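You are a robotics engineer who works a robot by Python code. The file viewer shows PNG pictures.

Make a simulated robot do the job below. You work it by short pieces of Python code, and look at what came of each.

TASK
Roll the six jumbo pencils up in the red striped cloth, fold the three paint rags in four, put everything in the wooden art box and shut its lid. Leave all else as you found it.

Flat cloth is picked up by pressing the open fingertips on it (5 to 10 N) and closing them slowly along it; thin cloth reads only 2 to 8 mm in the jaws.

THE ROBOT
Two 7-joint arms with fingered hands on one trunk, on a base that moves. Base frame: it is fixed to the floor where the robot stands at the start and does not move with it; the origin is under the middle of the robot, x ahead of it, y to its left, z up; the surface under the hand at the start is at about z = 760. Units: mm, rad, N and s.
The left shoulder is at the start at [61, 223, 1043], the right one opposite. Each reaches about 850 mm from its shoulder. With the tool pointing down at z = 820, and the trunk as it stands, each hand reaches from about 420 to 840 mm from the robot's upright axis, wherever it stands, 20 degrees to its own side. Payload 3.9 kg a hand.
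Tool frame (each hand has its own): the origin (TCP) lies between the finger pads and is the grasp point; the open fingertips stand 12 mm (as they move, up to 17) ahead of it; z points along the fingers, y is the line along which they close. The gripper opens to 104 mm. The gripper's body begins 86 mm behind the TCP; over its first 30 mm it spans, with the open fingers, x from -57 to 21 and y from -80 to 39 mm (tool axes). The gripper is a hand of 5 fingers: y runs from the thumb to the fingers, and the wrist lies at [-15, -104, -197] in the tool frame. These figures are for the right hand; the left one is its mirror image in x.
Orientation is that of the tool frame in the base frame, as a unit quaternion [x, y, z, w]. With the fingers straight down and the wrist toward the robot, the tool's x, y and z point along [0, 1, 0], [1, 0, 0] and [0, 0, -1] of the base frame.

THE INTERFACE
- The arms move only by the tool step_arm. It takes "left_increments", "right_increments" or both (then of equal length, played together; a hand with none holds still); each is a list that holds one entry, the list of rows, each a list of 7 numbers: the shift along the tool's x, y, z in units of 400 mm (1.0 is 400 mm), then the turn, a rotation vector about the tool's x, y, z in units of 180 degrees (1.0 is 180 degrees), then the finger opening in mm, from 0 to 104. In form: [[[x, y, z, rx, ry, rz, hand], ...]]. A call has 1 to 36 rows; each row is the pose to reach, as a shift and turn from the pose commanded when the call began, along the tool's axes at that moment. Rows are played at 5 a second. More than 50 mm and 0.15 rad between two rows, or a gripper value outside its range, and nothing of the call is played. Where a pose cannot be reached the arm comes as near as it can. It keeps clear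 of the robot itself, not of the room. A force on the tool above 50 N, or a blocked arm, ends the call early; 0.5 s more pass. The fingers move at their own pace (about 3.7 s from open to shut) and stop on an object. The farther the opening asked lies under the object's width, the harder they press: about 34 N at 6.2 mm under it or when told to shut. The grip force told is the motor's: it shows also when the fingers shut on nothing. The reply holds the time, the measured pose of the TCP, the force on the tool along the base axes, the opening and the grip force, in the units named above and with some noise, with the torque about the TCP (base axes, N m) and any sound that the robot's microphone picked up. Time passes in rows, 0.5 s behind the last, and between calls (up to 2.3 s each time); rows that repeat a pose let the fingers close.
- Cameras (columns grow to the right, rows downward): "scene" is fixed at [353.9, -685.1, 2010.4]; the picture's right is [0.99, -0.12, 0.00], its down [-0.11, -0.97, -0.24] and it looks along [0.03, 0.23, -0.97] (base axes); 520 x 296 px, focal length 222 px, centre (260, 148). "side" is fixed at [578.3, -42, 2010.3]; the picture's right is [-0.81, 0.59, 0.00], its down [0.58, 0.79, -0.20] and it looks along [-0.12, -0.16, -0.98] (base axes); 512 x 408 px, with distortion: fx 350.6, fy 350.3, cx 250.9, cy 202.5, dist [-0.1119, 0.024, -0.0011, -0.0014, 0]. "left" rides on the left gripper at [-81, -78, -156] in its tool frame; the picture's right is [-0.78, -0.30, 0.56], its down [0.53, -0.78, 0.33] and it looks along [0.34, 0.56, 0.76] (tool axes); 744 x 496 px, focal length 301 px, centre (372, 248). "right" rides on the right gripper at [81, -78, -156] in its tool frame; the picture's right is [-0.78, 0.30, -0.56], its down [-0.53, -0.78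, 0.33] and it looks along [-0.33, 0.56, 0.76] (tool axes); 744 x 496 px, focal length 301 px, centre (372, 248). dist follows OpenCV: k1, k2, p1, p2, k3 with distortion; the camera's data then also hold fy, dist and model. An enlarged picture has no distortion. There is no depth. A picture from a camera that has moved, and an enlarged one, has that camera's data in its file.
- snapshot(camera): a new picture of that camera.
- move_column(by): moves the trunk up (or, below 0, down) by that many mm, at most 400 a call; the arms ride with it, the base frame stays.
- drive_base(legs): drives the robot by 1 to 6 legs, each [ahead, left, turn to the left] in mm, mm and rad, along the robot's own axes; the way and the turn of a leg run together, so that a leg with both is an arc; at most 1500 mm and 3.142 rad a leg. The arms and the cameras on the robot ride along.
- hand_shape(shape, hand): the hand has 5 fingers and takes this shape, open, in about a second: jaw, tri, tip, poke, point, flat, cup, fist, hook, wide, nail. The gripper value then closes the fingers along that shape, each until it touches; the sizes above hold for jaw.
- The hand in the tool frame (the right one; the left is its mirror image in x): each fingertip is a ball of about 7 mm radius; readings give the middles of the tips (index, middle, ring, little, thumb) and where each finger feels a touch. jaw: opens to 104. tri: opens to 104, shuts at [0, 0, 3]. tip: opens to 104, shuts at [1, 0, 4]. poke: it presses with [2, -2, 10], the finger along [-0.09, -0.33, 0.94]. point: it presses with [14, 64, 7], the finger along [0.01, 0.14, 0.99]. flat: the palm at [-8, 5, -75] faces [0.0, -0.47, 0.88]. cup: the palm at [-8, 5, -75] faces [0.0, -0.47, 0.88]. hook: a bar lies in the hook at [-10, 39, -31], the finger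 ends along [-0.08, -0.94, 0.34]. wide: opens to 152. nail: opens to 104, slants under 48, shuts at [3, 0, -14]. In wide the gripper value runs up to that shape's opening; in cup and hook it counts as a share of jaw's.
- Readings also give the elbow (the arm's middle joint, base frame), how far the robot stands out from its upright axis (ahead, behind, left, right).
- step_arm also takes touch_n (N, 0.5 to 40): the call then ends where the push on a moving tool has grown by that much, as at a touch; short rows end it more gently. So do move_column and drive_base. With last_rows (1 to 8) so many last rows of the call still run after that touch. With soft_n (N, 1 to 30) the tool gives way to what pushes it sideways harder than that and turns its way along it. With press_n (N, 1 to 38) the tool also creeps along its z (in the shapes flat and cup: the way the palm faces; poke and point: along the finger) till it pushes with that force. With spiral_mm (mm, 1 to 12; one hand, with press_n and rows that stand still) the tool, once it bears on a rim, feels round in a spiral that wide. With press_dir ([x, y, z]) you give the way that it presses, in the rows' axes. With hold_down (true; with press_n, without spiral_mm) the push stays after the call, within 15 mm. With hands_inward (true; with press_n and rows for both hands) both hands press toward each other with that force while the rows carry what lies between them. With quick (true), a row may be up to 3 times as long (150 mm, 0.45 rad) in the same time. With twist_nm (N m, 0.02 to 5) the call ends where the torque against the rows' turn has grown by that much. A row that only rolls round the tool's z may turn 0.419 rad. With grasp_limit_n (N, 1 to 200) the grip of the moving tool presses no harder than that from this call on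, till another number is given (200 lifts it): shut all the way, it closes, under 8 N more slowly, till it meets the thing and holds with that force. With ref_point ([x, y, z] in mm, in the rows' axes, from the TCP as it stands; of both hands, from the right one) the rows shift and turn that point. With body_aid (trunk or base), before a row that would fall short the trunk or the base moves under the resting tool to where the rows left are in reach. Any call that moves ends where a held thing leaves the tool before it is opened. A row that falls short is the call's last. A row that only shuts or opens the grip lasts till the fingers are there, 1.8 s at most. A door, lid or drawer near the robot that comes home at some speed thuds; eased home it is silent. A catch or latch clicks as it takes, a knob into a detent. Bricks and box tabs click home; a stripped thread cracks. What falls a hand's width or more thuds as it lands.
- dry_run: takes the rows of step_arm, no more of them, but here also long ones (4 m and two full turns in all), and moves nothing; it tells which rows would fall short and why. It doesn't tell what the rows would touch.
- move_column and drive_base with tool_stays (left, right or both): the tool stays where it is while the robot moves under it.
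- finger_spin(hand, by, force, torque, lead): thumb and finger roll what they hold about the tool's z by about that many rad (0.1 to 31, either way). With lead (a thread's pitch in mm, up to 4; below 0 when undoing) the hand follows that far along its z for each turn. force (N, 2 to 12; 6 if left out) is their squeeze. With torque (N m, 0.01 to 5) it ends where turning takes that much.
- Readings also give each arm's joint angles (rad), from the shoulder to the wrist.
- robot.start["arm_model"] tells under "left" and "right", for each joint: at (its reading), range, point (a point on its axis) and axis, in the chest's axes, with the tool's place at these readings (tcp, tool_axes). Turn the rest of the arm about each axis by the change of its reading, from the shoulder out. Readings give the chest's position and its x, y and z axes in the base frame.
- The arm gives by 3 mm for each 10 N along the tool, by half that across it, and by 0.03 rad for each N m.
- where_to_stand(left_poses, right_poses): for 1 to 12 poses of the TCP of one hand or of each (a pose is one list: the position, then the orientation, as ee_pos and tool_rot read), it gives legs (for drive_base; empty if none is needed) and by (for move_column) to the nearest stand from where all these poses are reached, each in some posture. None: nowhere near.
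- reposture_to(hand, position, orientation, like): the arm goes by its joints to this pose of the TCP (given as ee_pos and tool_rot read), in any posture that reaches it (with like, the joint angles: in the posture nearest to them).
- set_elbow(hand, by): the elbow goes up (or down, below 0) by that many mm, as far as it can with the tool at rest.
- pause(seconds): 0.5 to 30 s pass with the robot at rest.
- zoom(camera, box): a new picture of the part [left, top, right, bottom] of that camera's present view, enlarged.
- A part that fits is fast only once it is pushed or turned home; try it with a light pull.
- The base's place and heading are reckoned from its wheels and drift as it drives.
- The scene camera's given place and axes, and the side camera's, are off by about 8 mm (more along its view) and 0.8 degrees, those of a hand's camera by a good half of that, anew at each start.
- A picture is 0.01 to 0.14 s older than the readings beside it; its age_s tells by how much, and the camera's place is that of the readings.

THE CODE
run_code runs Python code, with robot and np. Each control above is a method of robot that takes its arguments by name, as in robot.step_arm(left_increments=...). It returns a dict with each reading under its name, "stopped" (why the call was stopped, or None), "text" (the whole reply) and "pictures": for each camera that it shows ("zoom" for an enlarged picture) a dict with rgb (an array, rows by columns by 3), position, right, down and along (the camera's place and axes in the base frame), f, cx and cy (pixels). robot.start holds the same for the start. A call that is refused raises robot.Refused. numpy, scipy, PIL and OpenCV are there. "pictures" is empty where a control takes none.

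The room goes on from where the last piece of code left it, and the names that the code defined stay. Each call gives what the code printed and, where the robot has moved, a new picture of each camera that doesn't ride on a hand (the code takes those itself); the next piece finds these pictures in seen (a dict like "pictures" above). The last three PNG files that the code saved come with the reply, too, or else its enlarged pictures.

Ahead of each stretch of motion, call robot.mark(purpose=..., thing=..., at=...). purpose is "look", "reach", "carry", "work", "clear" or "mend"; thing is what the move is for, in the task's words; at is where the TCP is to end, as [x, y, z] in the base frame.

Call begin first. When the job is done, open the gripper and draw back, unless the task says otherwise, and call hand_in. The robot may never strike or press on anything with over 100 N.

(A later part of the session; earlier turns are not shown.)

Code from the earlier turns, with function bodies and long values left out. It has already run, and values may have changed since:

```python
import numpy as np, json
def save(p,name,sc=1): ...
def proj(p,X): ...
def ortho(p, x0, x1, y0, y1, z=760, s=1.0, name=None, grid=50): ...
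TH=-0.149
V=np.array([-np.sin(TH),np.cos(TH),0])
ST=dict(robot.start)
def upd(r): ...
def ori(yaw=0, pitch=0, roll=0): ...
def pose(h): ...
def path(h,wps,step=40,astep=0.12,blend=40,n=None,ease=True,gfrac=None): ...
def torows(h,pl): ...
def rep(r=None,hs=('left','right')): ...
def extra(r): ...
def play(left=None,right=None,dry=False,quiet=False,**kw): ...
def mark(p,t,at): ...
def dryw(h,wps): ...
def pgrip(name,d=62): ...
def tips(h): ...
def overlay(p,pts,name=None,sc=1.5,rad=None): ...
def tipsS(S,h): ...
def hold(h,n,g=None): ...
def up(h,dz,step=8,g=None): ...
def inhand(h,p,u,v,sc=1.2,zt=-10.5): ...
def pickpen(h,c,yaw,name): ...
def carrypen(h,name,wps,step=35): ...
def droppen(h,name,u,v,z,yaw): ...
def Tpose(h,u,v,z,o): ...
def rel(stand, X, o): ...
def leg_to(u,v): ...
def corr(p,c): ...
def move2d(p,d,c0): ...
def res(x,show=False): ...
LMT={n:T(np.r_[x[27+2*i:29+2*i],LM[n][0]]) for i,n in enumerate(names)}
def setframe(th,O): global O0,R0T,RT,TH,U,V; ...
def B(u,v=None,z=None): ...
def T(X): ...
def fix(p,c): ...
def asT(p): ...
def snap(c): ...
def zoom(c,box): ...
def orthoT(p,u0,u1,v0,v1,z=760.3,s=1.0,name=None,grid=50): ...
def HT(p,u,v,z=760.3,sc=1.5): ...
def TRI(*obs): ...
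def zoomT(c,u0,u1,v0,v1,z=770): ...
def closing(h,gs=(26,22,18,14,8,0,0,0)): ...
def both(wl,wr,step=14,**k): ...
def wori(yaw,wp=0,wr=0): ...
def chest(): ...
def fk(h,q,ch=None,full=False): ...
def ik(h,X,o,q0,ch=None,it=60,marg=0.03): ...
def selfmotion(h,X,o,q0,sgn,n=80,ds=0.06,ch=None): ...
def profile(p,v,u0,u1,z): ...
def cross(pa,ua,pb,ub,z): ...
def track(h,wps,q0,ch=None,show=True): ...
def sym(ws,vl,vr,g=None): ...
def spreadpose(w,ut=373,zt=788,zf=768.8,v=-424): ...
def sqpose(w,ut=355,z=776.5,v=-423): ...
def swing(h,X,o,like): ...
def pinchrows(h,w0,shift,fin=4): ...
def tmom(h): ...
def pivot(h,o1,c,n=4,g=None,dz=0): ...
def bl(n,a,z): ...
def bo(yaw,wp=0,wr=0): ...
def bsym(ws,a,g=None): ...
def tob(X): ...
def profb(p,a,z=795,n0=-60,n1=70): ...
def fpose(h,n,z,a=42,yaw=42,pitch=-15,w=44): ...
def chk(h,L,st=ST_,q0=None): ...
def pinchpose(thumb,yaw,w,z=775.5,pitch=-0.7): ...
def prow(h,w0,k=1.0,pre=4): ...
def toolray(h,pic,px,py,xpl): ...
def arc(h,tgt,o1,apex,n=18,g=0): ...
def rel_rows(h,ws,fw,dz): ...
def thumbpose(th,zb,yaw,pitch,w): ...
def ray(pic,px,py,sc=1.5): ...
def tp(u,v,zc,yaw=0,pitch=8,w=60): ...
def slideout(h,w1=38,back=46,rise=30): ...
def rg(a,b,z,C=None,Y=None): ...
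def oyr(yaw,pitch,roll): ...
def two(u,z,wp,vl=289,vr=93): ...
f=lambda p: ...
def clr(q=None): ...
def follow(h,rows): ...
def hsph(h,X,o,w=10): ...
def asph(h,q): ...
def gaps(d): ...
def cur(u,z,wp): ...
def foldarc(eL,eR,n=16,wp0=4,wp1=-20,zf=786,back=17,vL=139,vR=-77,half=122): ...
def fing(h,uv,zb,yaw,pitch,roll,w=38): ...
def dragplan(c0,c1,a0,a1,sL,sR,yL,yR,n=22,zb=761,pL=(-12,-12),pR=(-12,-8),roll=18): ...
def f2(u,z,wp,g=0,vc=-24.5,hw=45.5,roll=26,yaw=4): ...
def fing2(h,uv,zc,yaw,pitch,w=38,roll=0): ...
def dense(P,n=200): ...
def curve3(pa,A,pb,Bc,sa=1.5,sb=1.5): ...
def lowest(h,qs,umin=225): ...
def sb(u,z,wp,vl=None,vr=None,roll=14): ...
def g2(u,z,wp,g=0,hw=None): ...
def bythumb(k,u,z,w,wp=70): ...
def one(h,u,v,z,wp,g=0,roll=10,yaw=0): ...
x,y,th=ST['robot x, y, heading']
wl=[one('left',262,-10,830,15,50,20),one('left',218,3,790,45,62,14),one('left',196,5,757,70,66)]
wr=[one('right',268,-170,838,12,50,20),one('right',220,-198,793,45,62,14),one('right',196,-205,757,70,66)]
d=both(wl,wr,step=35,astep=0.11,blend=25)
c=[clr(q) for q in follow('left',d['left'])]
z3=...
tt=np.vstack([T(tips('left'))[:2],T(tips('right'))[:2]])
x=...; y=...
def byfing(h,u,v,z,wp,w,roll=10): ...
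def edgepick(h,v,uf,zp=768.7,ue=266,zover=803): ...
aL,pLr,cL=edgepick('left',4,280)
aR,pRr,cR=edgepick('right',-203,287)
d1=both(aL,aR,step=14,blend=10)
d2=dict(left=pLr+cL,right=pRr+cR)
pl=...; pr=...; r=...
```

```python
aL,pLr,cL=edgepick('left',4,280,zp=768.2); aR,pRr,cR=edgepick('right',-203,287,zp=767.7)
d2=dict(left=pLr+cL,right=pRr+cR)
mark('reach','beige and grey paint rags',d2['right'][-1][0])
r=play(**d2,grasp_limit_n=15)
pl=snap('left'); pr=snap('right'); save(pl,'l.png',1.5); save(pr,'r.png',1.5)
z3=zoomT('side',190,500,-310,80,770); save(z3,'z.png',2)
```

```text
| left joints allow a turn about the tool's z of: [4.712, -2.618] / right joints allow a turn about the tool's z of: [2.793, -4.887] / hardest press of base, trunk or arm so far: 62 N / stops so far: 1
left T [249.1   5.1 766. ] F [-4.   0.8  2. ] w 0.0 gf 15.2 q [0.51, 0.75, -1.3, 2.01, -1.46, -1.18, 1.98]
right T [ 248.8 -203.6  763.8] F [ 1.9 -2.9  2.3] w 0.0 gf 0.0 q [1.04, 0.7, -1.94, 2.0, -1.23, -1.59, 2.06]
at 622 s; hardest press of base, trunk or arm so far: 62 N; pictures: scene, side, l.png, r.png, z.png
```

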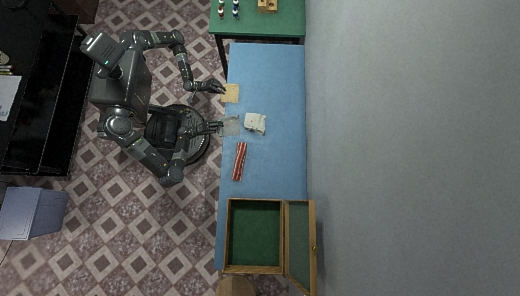

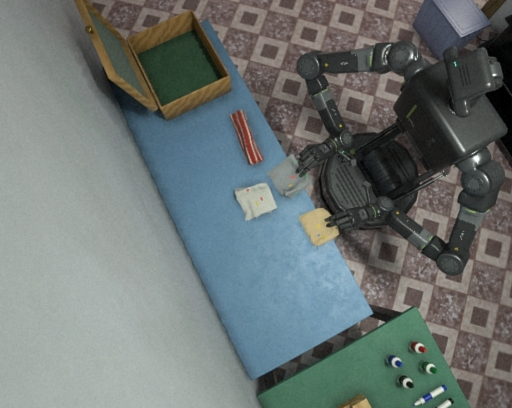

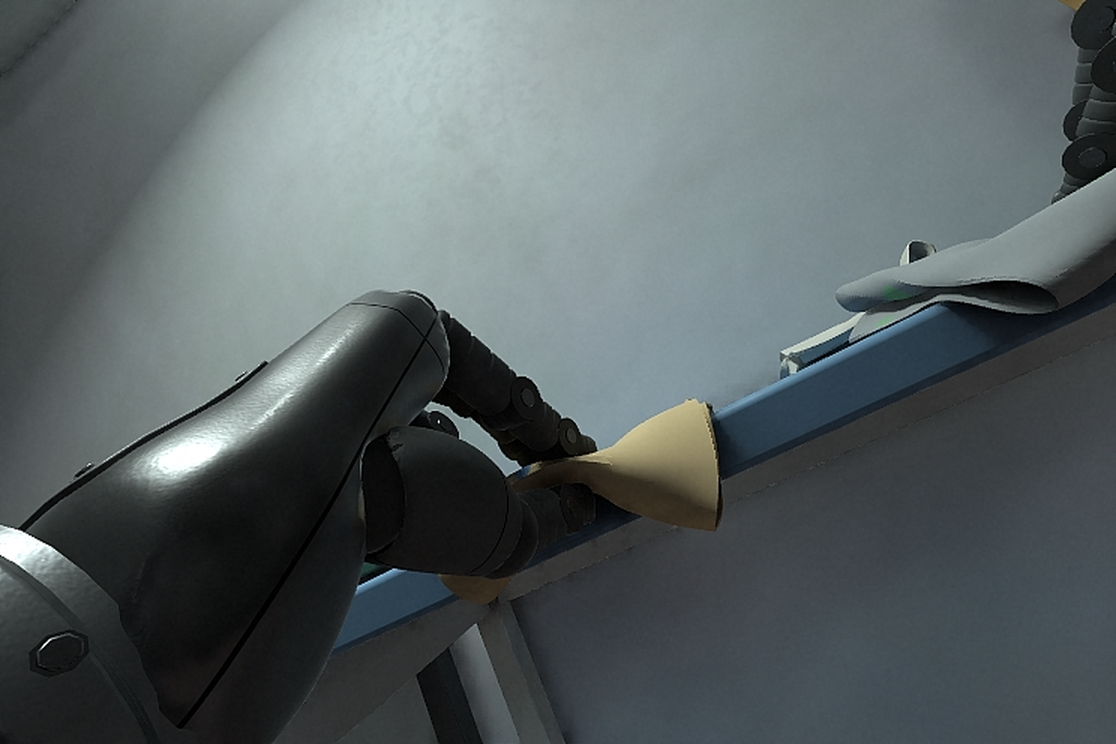

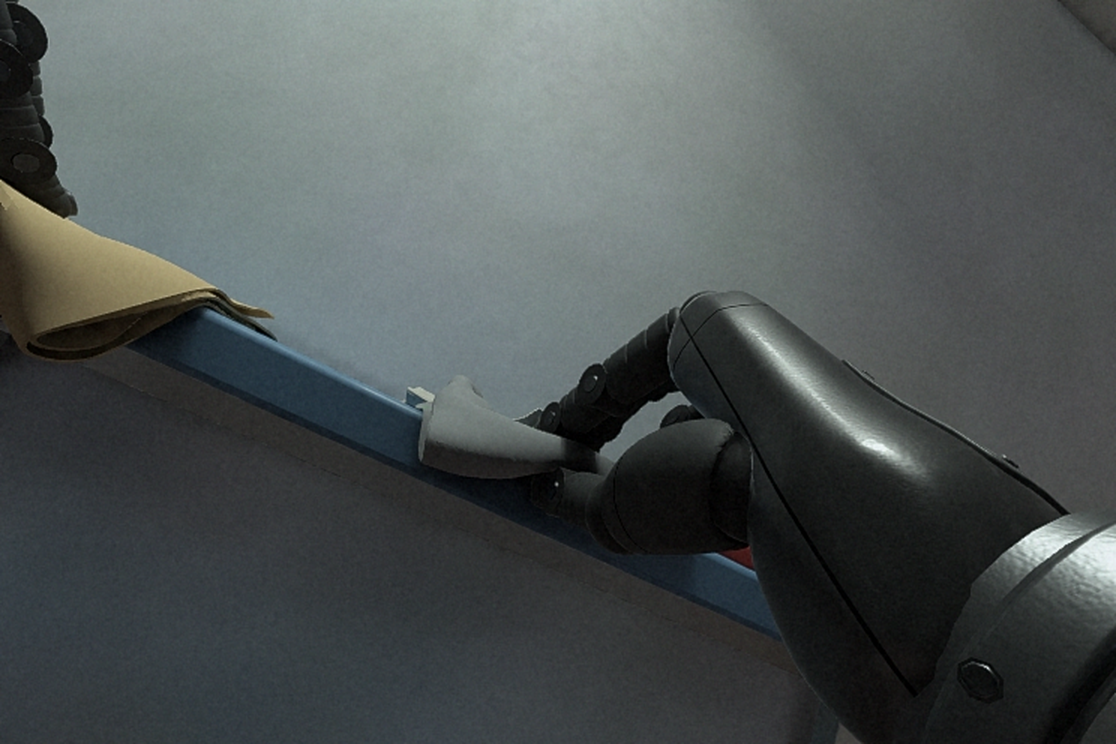

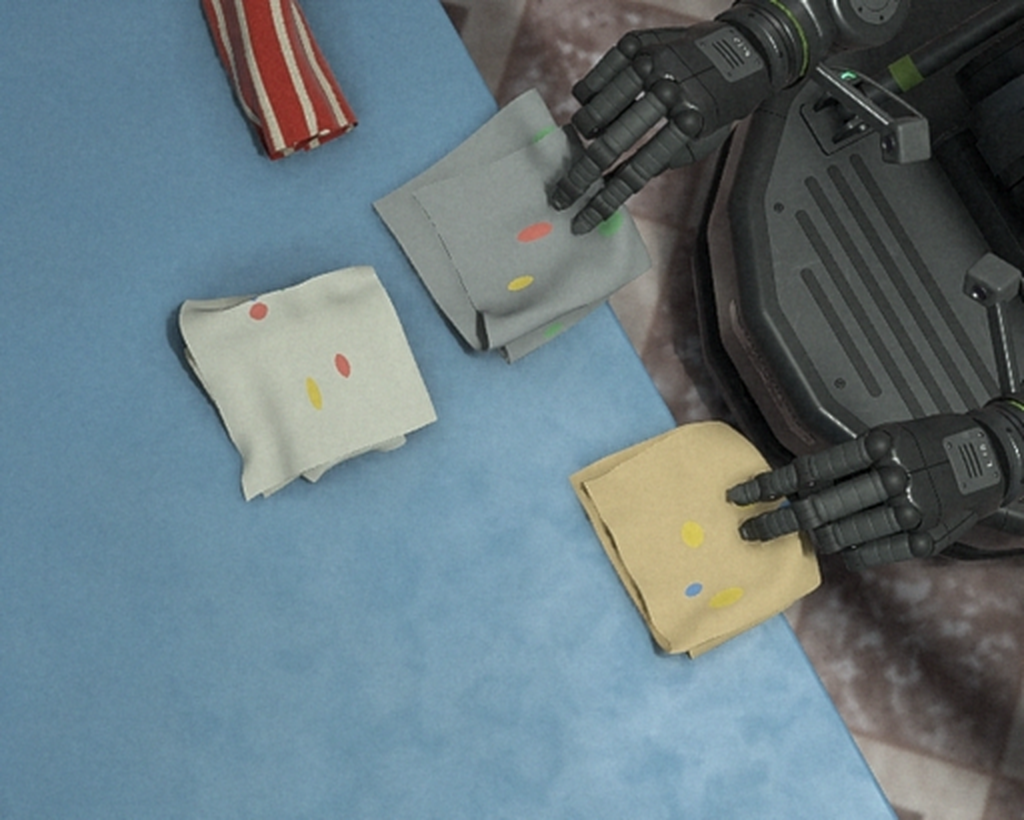

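```python
zb=zoom('right',[270,240,450,360]); save(zb,'r.png',1.5)
print({k:v for k,v in ST.items() if k.startswith('right') and ('touch' in k or 'grip' in k or 'width' in k or 'fingertips' in k)})
print({k:v for k,v in ST.items() if k.startswith('left') and ('touch' in k or 'grip' in k or 'width' in k or 'fingertips' in k)})
r=upd(robot.pause(seconds=0.5)); rep(r,('left','right')); extra(r)
print(ST['right_fingertips'])
```

```text
{'right_width': 0.0, 'right_fingertips': [[10.1, 5.9, 4.6], [-9.2, 12.3, 4.2], [-25.0, -7.2, -55.0], [-35.7, -7.7, -62.5], [-0.4, -9.5, 3.2]], 'right_touch': [[6.2, 9.7, 7.4], [-11.8, 9.8, 6.6], None, None, None]}
{'left_width': 0.0, 'left_fingertips': [[-9.7, 1.8, 4.5], [10.3, 6.2, 5.6], [23.9, -6.9, -58.6], [36.5, -8.2, -63.8], [0.4, -13.3, 4.5]], 'left_touch': [None, None, None, None, [-4.8, -40.0, 12.8]]}
left T [249.1   4.8 766.7] F [-4.   0.5  2.1] w 0.0 gf 15.3 q [0.51, 0.75, -1.3, 2.01, -1.46, -1.18, 1.98]
right T [ 248.9 -203.5  765.3] F [ 2.4 -2.5  5.7] w 0.0 gf 14.2 q [1.04, 0.7, -1.94, 2.0, -1.23, -1.59, 2.06]
  | hardest press of base, trunk or arm so far: 62 N / stops so far: 1
[[8.7, 3.5, 4.9], [-7.9, 6.8, 4.7], [-24.8, -8.0, -63.5], [-35.4, -7.3, -68.8], [-0.4, -9.5, 3.2]]
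at 622 s; hardest press of base, trunk or arm so far: 62 N; pictures: scene, side, r.png
```

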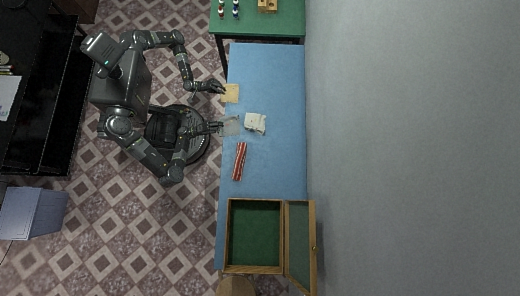

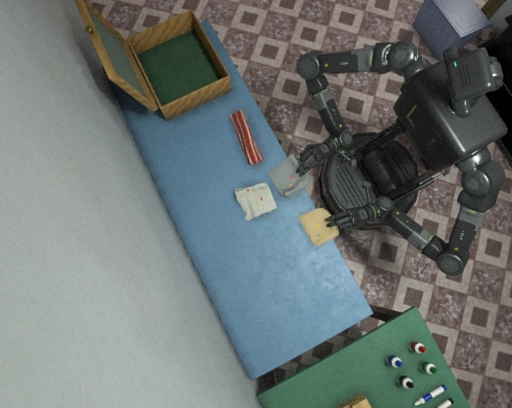

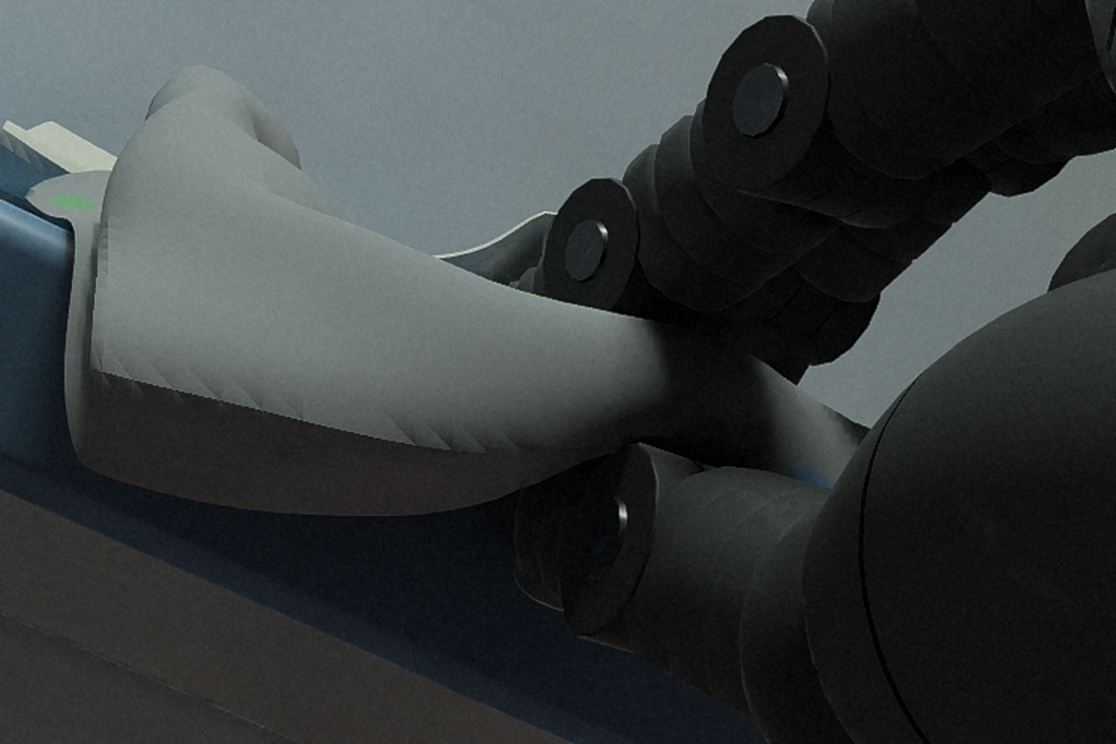

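```python
wl=[one('left',247,5,778,68),one('left',252,4,815,50),one('left',275,0,875,20),one('left',310,-8,1005,0)]
wr=[one('right',247,-203,778,68),one('right',252,-203,815,50),one('right',275,-207,875,20),one('right',310,-222,1005,0)]
d=both(wl,wr,step=17,astep=0.085,blend=15)
print(len(d['left']),min(gaps(d)),min(clr(q) for q in follow('left',d['left'])),[T(x[0]).round().tolist() for x in d['left'][:4]])
r=play(**d,dry=True)
if 'every row' in r['text']:
    mark('carry','beige and grey paint rags',d['right'][-1][0])
    r=play(**d)
    pl=snap('left'); pr=snap('right'); save(pl,'l.png',1.5); save(pr,'r.png',1.5)
    z3=zoomT('side',330,540,-290,-80,770); save(z3,'z.png',2)
```

```text
21 48 92 [[248.0, 5.0, 774.0], [248.0, 5.0, 785.0], [249.0, 5.0, 795.0], [251.0, 4.0, 804.0]]
DRY every row is in reach
left fingertips at the last pose, as now bent (base frame): [[306.0, -54.0, 999.0], [311.0, -34.0, 996.0], [306.0, -8.0, 1062.0], [307.0, 4.0, 1064.0], [292.0, -43.0, 998.0]]
right fingertips at the last pose, as now bent (base frame): [[280.0, -246.0, 999.0], [280.0, -263.0, 996.0], [262.0, -290.0, 1061.0], [261.0, -301.0, 1065.0], [265.0, -253.0, 999.0]]
  | left joints allow a turn about the tool's z of: [2.618, -2.443] / right joints allow a turn about the tool's z of: [2.443, -2.618] / hardest press of base, trunk or arm so far: 62 N / stops so far: 1
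left T [ 310.9   -8.5 1001.7] F [-0.2 -0.6 -0.2] w 0.0 gf 15.2 q [1.62, 0.55, -0.9, 1.88, 1.06, -1.79, 1.13]
right T [ 310.7 -222.4 1002.8] F [-0.2 -0.9 -0.3] w 0.0 gf 15.0 q [1.91, 0.73, -1.28, 1.89, 1.28, -1.51, 1.2]
at 628 s; hardest press of base, trunk or arm so far: 62 N; pictures: scene, side, l.png, r.png, z.png
```

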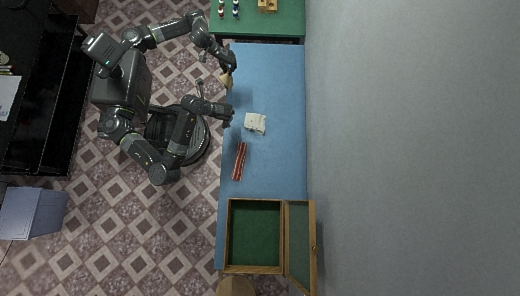

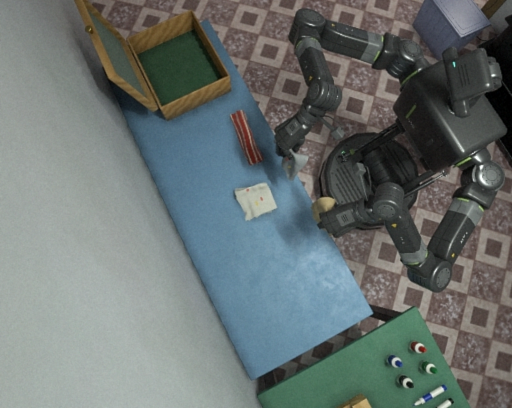

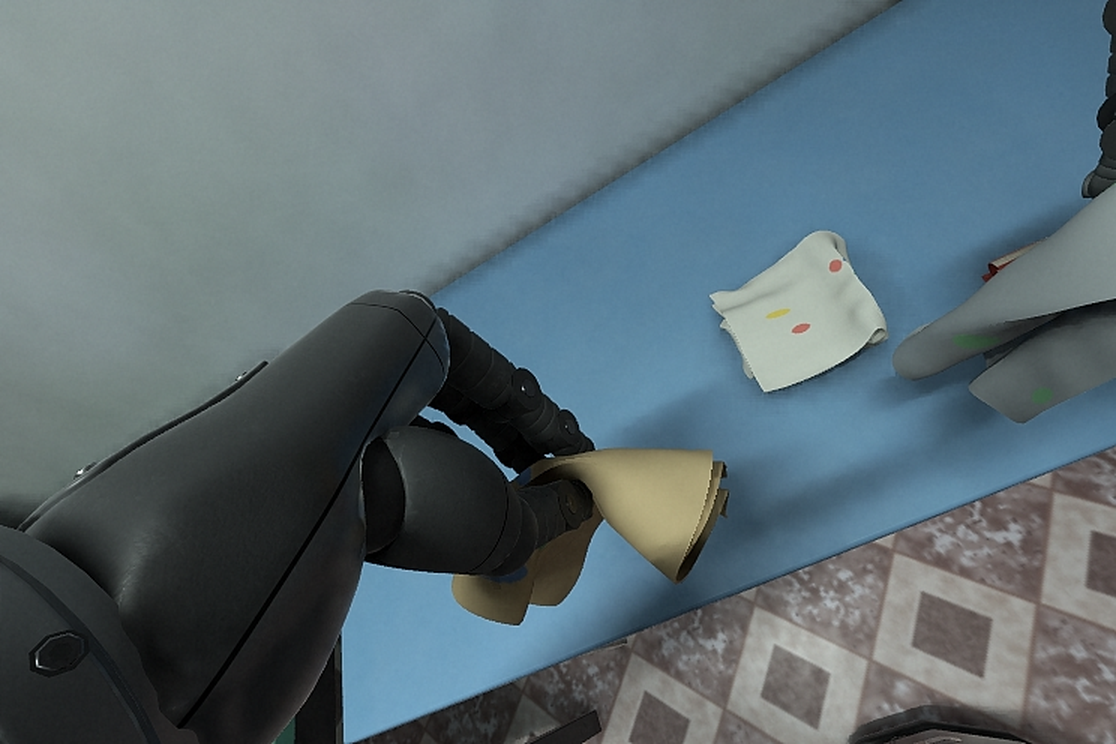

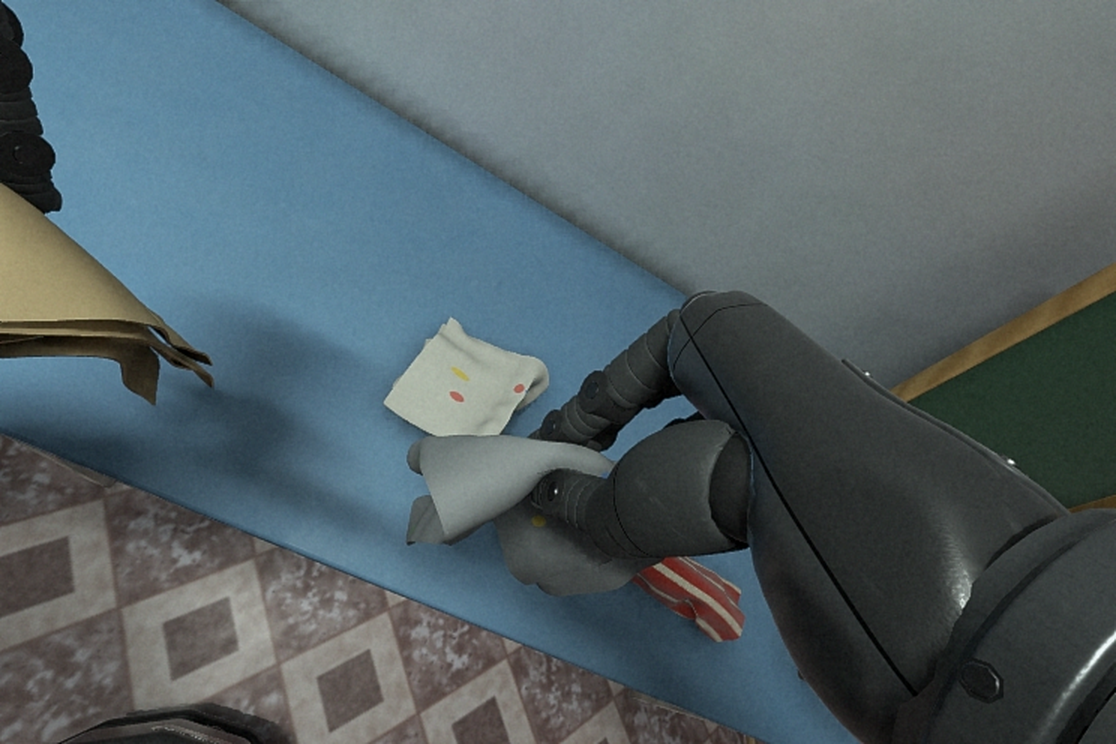

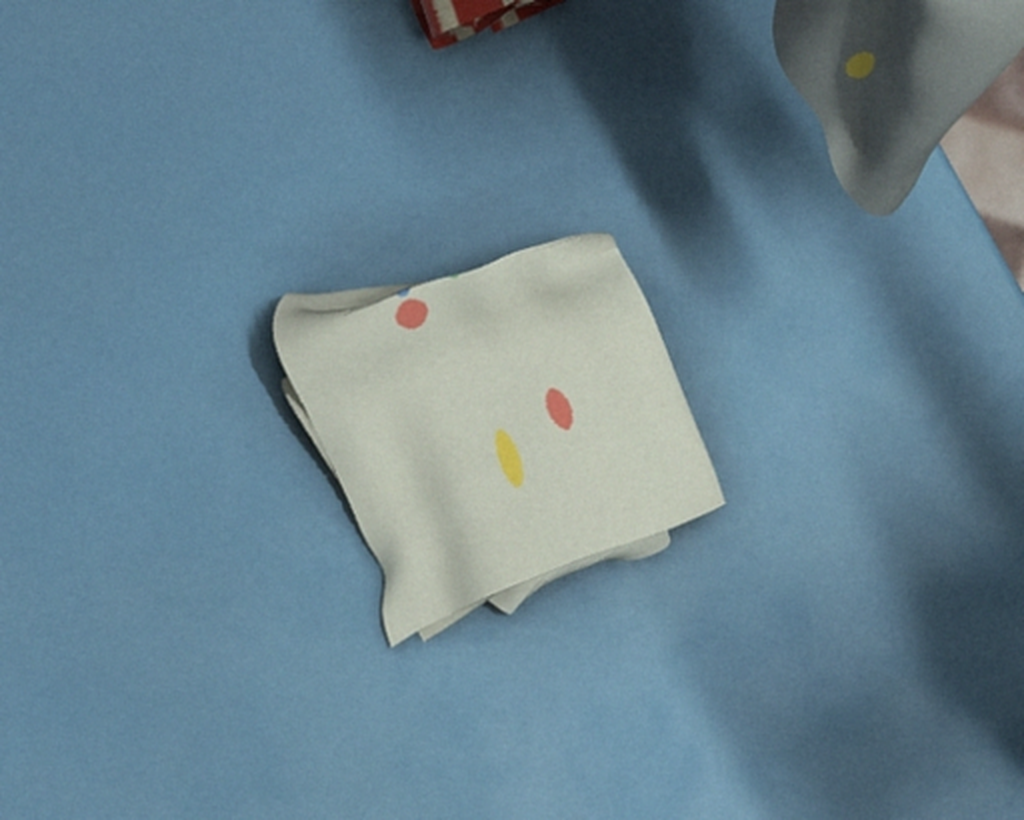

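```python
print(TRI((pl,727,516,1.5),(pr,155,404,1.5)),TRI((pl,727,476,1.5),(pr,212,388,1.5)),TRI((pl,1020,422,1.5),(pr,408,543,1.5)))
print(LMT)
print({k:v for k,v in ST.items() if 'stands' in k or 'out' in k})
```

```text
(array([285.4, -55.8, 915.9]), [0.17801215915852378, 0.17801215915856677]) (array([305.5, -65.5, 905.4]), [0.030487486336437185, 0.03048748633648301]) (array([ 274.5, -189. ,  904. ]), [0.3403226101319515, 0.34032261013200943])
{'cFL': array([ 548.3, -314.9,  760.3]), 'cNL': array([ 289.5, -309.4,  760.3]), 'cFR': array([ 544.3, -534.8,  760.3]), 'cNR': array([ 285.3, -529.1,  760.3]), 'wFR': array([ 540.5, -226.4,  760.3]), 'wFL': array([537.7,  22.6, 760.3]), 'wNL': array([287.4,  22.9, 760.3]), 'g1': array([479.9, -88.6, 760.3]), 'g2': array([ 444.8, -130.9,  760.3]), 'g3': array([ 409.1, -179. ,  760.3]), 'r1': array([491. , -13.2, 760.3]), 'b1': array([ 337.4, -163.9,  760.3]), 'gFL': array([551.7, 310.5, 760.3]), 'gb': array([523.1, 232.1, 760.3]), 'gg': array([518.6, 177.2, 760.3]), 'gr': array([461.6, 137.2, 760.3]), 'gNL': array([303.5, 331.9, 760.3]), 'bt': array([613. , -73. , 765.3]), 'ot': array([ 686.8, -103.8,  765.3]), 'pt': array([ 587.6, -266.8,  765.3]), 'gt': array([596.4, 192.3, 765.3]), 'bFL': array([ 597. , -620.9,  759.3]), 'bNL': array([ 321. , -617.6,  759.3])}
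{'stands out': [580.0, 420.0, 460.0, 500.0], "left joints allow a turn about the tool's z of": [2.618, -2.443], "right joints allow a turn about the tool's z of": [2.443, -2.618]}
at 628 s; hardest press of base, trunk or arm so far: 62 N; pictures: none, as the robot has not moved
```

```python
mark('carry','beige and grey paint rags',B(360,-865,1003))
r=upd(robot.drive_base(legs=[leg_to(-175,-745)])); rep(r,('left','right')); extra(r)
x,y,th=ST['robot x, y, heading']; print(T(np.array([x,y,0])),th-TH)
pl=snap('left'); pr=snap('right'); save(pl,'l.png',1.5); save(pr,'r.png',1.5)
```

```text
left T [ 358.6 -651.4 1001.8] F [-0.2 -0.7 -0.3] w 0.0 gf 14.8 q [1.62, 0.55, -0.9, 1.88, 1.06, -1.79, 1.13]
right T [ 360.  -864.8 1002.2] F [-0.2 -0.8 -0.3] w 0.0 gf 14.6 q [1.91, 0.73, -1.28, 1.89, 1.28, -1.51, 1.2]
  | hardest press of base, trunk or arm so far: 62 N / stops so far: 1
[-175.5 -751.3    0. ] 0.006911446118700371
at 632 s; hardest press of base, trunk or arm so far: 62 N; pictures: scene, side, l.png, r.png
```

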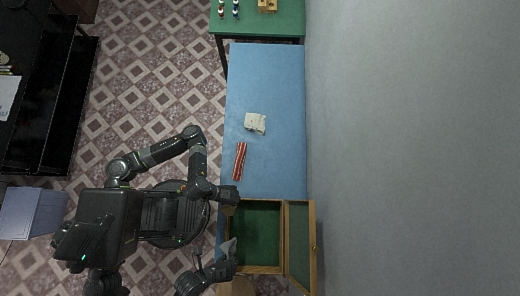

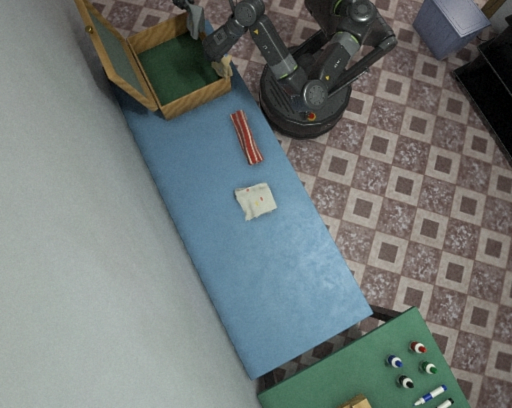

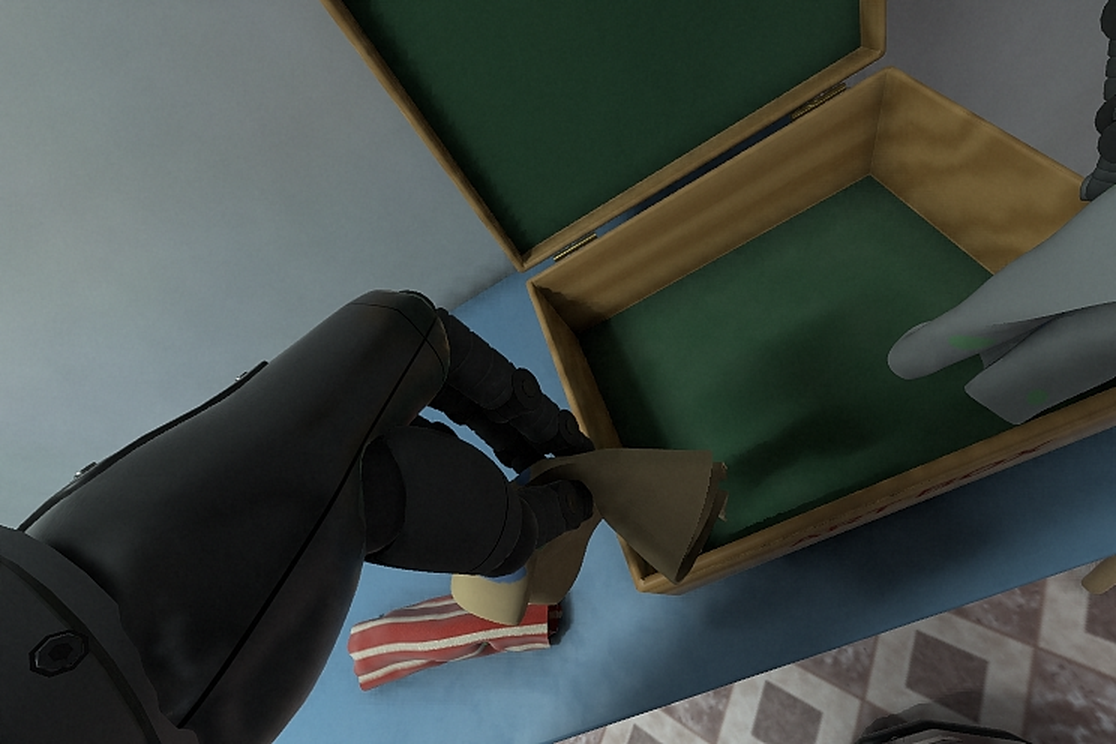

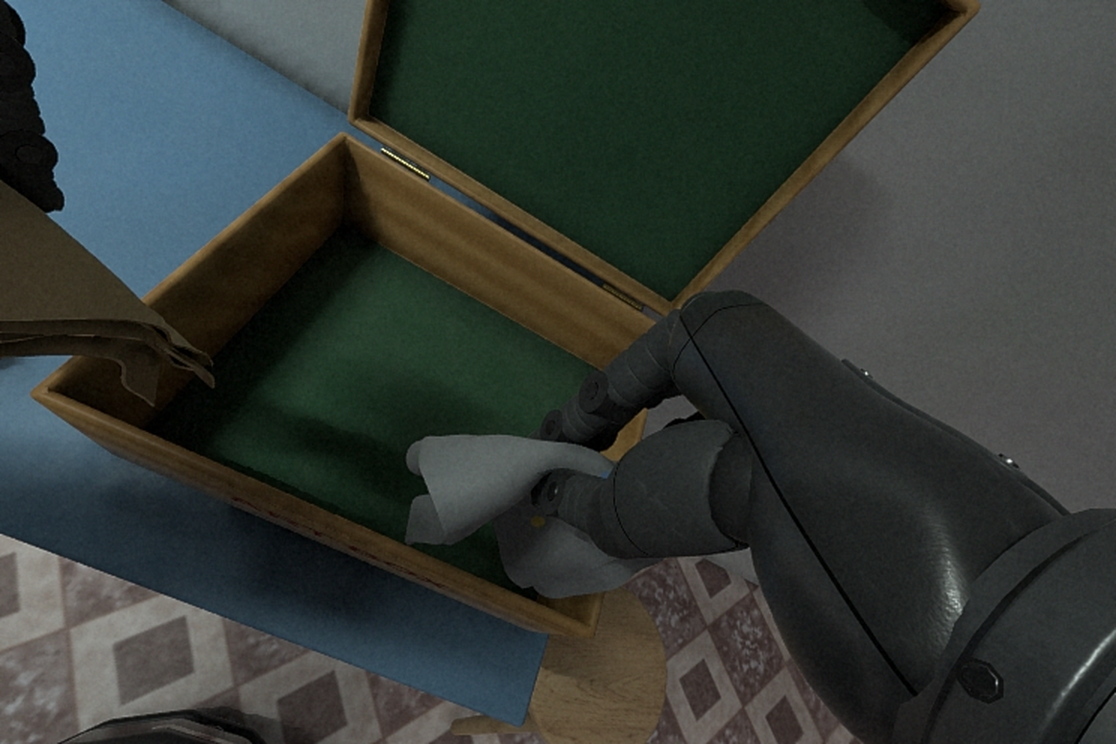

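```python
print('rim FL outer',TRI((pl,527,283,1.5),(pr,342,133,1.5)))
print('rim NL outer',TRI((pl,638,590,1.5),(pr,32,394,1.5)))
print('floor FL',TRI((pl,577,334,1.5),(pr,345,222,1.5)))
print('hinge L a',TRI((pl,555,259,1.5),(pr,381,150,1.5)),'b',TRI((pl,595,236,1.5),(pr,429,178,1.5)))
print('hinge R a',TRI((pl,793,117,1.5),(pr,603,286,1.5)),'b',TRI((pl,845,85,1.5),(pr,642,310,1.5)))
print('lid corner L',TRI((pl,522,271,1.5),(pr,349,121,1.5)),'R',TRI((pl,885,54,1.5),(pr,669,316,1.5)))
print('rim FR',HT(pl,889,68,866),'floor FR',HT(pl,871,175,768),'rim NR',HT(pr,594,637,866),'inner NR',HT(pr,586,627,866))
print('table edge',HT(pl,600,730,759),HT(pl,1100,558,759),HT(pr,0,535,759),HT(pr,521,725,759))
```

```text
rim FL outer (array([ 596.1, -633.2,  869.2]), [0.14966210533433846, 0.14966210533413724])
rim NL outer (array([ 323.5, -629.4,  863.8]), [0.2065728406094584, 0.2065728406094073])
floor FL (array([ 592.6, -641.4,  769.2]), [0.2211991814823694, 0.2211991814822726])
hinge L a (array([ 596.9, -667.3,  875.6]), [0.563372272763857, 0.563372272763956]) b (array([ 605.8, -708.3,  867.5]), [0.28686404996651405, 0.286864049966529])
hinge R a (array([ 596.7, -890.7,  875.2]), [0.3896258590982589, 0.3896258590983477]) b (array([ 602.9, -937.8,  869.6]), [0.7495474174754869, 0.7495474174755983])
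lid corner L (array([ 602.7, -635.1,  878.8]), [0.32414299317136275, 0.3241429931712238]) R (array([ 587.9, -955.1,  892.1]), [1.2234907995126685, 1.2234907995128455])
rim FR [ 598.7 -970.3  866. ] floor FR [ 589.  -963.2  768. ] rim NR [ 322.  -969.9  866. ] inner NR [ 325.6 -962.6  866. ]
table edge [ 257.9 -536.7  759. ] [ 257.6 -879.6  759. ] [ 257.9 -617.7  759. ] [ 259.  -983.2  759. ]
at 632 s; hardest press of base, trunk or arm so far: 62 N; pictures: none, as the robot has not moved
```

```python
setframe(TH,O0-V*12)
print(TRI((pl,527,283,1.5),(pr,342,133,1.5))[0],T(pose('right')[0]),T(pose('left')[0]))
def boxclr(h,rows):
    """least distance of the hand model from the box walls and lid"""
    out=[]
    for X,o,w in rows:
        best=1e9
        for s in hsph(h,X,o,w):
            P=T(s[:3]); dz=max(0,P[2]-868)
            du=[max(0,322-P[0],P[0]-329),max(0,590-P[0],P[0]-598)]; dv=[max(0,-627-P[1],P[1]+619),max(0,-959-P[1],P[1]+951)]
            ou=max(0,322-P[0],P[0]-598); ov=max(0,-959-P[1],P[1]+619)
            dd=min([np.linalg.norm([a,ov,dz]) for a in du]+[np.linalg.norm([ou,b,dz]) for b in dv])
            if P[2]>868: dd=min(dd,np.hypot(max(0,600+(P[2]-880)*0.25-P[0]),ov))
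            best=min(best,dd-s[3])
        out.append(round(best))
    return out
def laypath(h,v):
    return [one(h,388,v,935,-6,0,7),one(h,394,v,884,-10,0,6),one(h,428,v,857,-15,0,5),one(h,460,v,831,-19,0,5)]
rows=path('right',laypath('right',-858),step=14,astep=0.08,blend=18)
print(len(rows),boxclr('right',rows),min(gaps(dict(left=hold('left',len(rows),0),right=rows))))
r=play(right=rows,dry=True)
if 'every row' in r['text']:
    mark('carry','grey paint rag',B(488,-858,790))
    r=play(right=rows)
    pl=snap('left'); pr=snap('right'); save(pl,'l.png',1.5); save(pr,'r.png',1.5)
```

```text
[ 596.1 -633.2  869.2] [ 360.  -852.8 1002.2] [ 358.6 -639.4 1001.8]
17 [117, 107, 97, 89, 82, 73, 65, 58, 53, 54, 51, 46, 41, 36, 33, 32, 31] 53
DRY every row is in reach
right fingertips at the last pose, as now bent (base frame): [[333.0, -909.0, 826.0], [331.0, -926.0, 825.0], [341.0, -951.0, 893.0], [340.0, -963.0, 897.0], [318.0, -917.0, 831.0]]
  | right joints allow a turn about the tool's z of: [1.222, -1.222] / hardest press of base, trunk or arm so far: 62 N / stops so far: 1
right T [ 460.  -857.4  831.1] F [-0.8 -0.7 -1.4] w 0.0 gf 14.5 q [1.68, 0.45, -1.42, 1.22, 1.3, -1.38, 0.82]
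at 638 s; hardest press of base, trunk or arm so far: 62 N; pictures: scene, side, l.png, r.png
```

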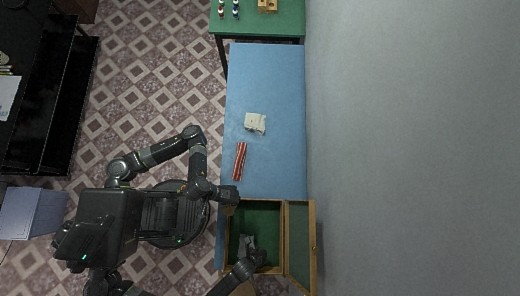

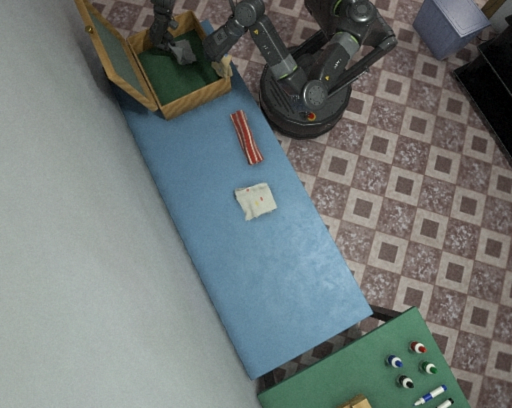

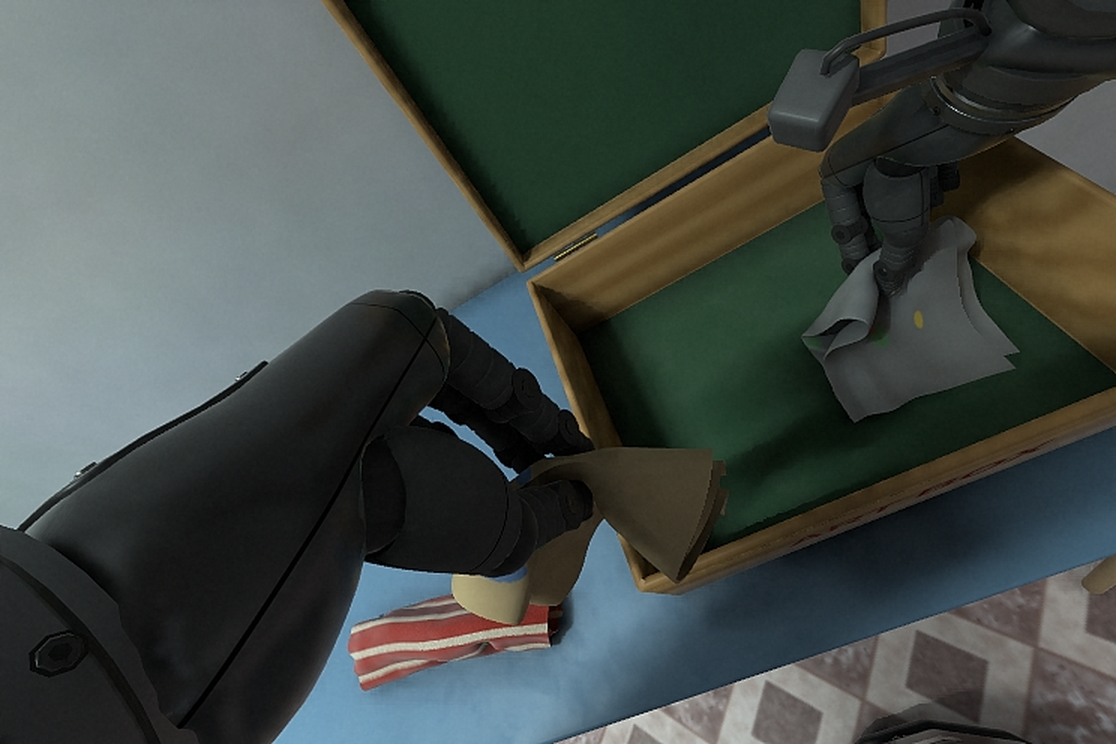

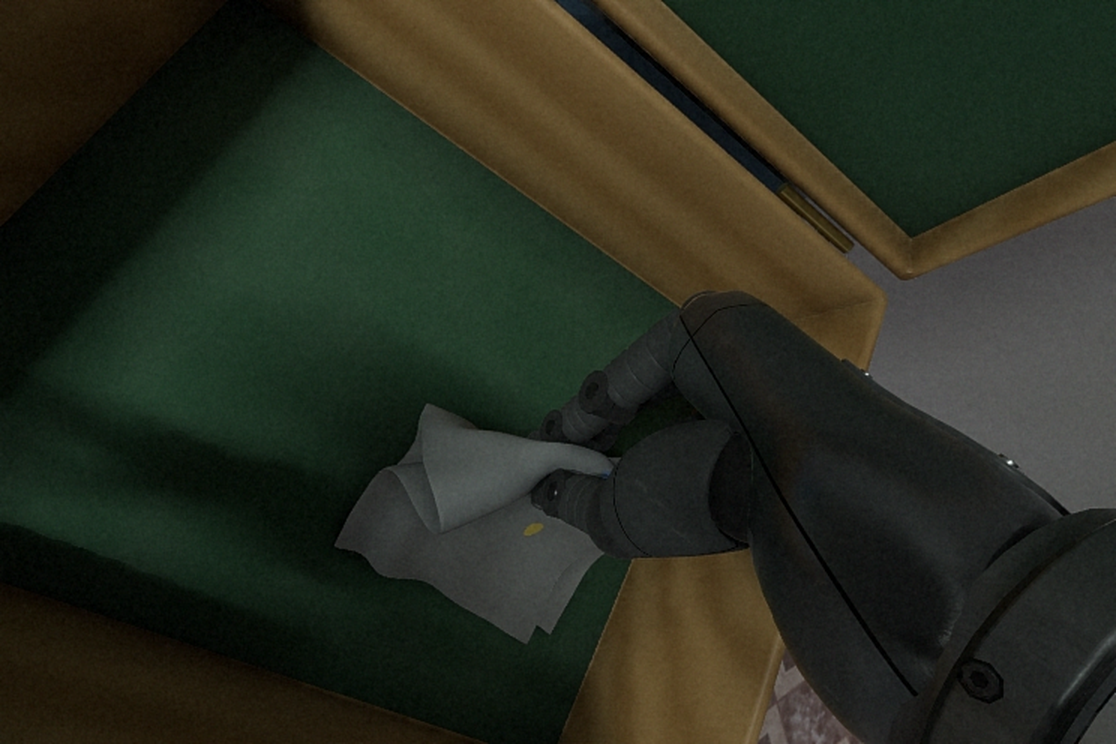

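```python
def bright(p,name,sc=1.5,g=2.0):
    q=dict(p); q['rgb']=np.clip(p['rgb'].astype(float)*g,0,255).astype(np.uint8); save(q,name,sc)
za=zoom('left',[500,130,720,300]); zb=zoom('right',[200,240,470,440]); bright(za,'l.png'); bright(zb,'r.png')
z3=zoomT('side',350,520,-940,-760,790); bright(z3,'z.png',1.5,1.6)
```

```text
at 638 s; hardest press of base, trunk or arm so far: 62 N; pictures: l.png, r.png, z.png
```

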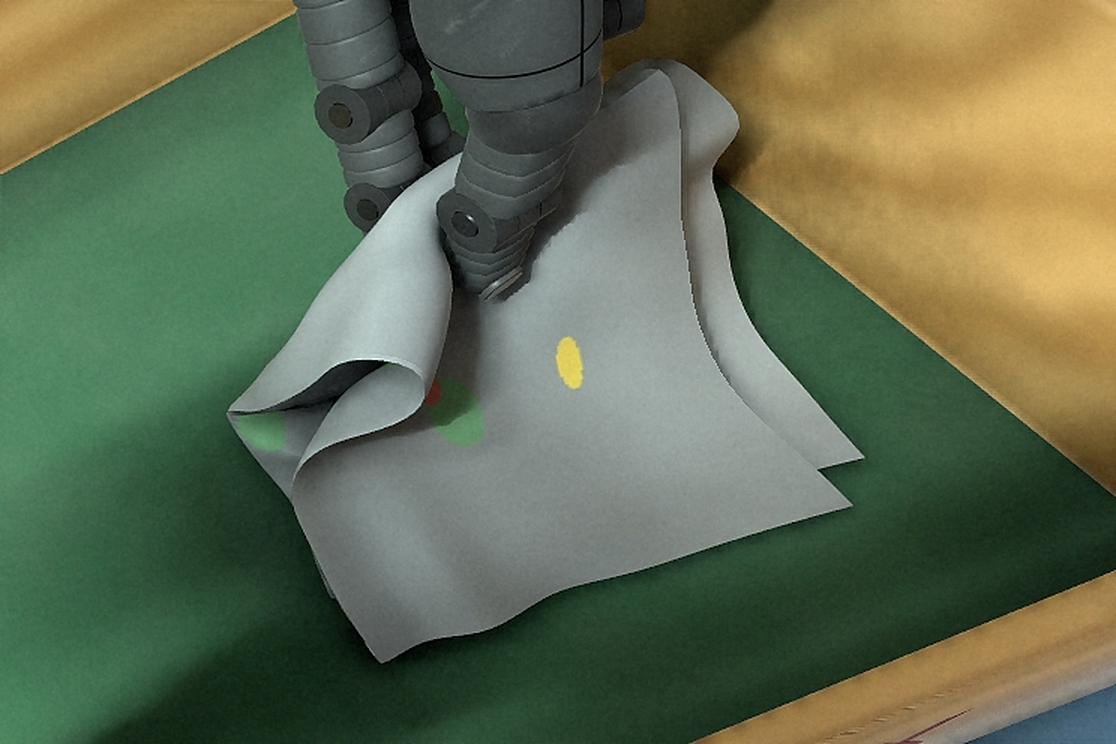

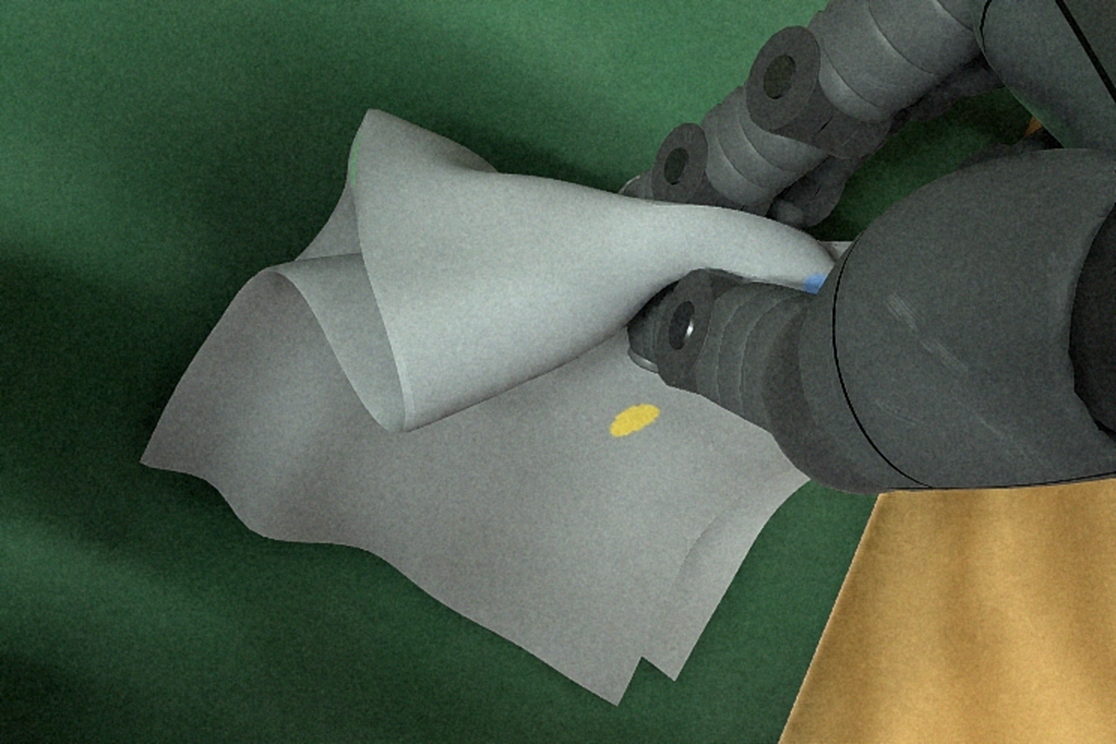

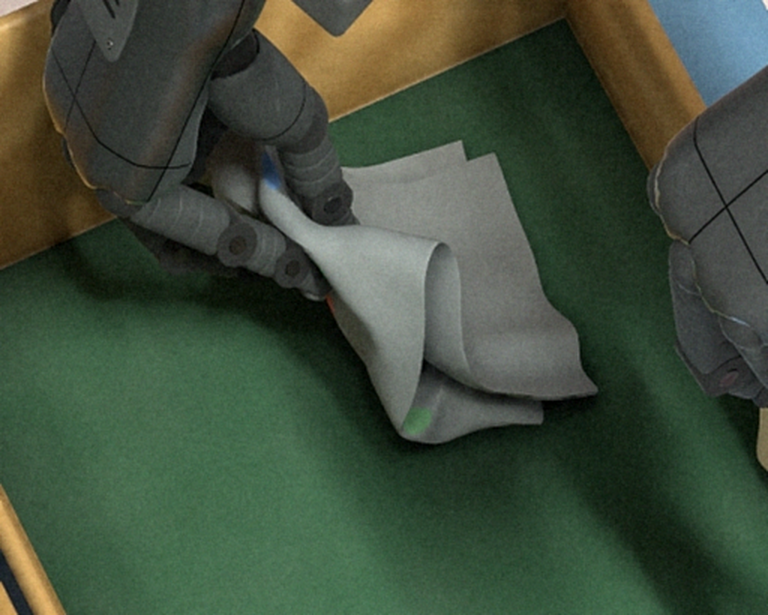

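```python
rows=path('right',[one('right',480,-858,808,-22,0,5),one('right',490,-858,787,-24,0,5)],step=10,blend=10)
print(boxclr('right',rows))
r=play(right=rows,dry=True)
if 'every row' in r['text']:
    r=play(right=rows)
    za=zoom('left',[500,110,720,280]); zb=zoom('right',[160,220,490,460]); bright(za,'l.png'); bright(zb,'r.png')
    z3=zoomT('side',370,560,-940,-760,790); bright(z3,'z.png',1.5,1.6)
```

```text
[32, 32, 32, 28, 21, 17, 15]
DRY every row is in reach
right fingertips at the last pose, as now bent (base frame): [[361.0, -914.0, 783.0], [360.0, -931.0, 781.0], [376.0, -956.0, 847.0], [375.0, -969.0, 851.0], [347.0, -922.0, 788.0]]
  | right joints allow a turn about the tool's z of: [0.698, -0.873] / hardest press of base, trunk or arm so far: 62 N / stops so far: 1
right T [ 490.2 -857.5  787.7] F [-0.8 -0.6 -1. ] w 0.0 gf 15.4 q [1.64, 0.3, -1.44, 0.86, 1.37, -1.34, 0.61]
at 640 s; hardest press of base, trunk or arm so far: 62 N; pictures: scene, side, l.png, r.png, z.png
```

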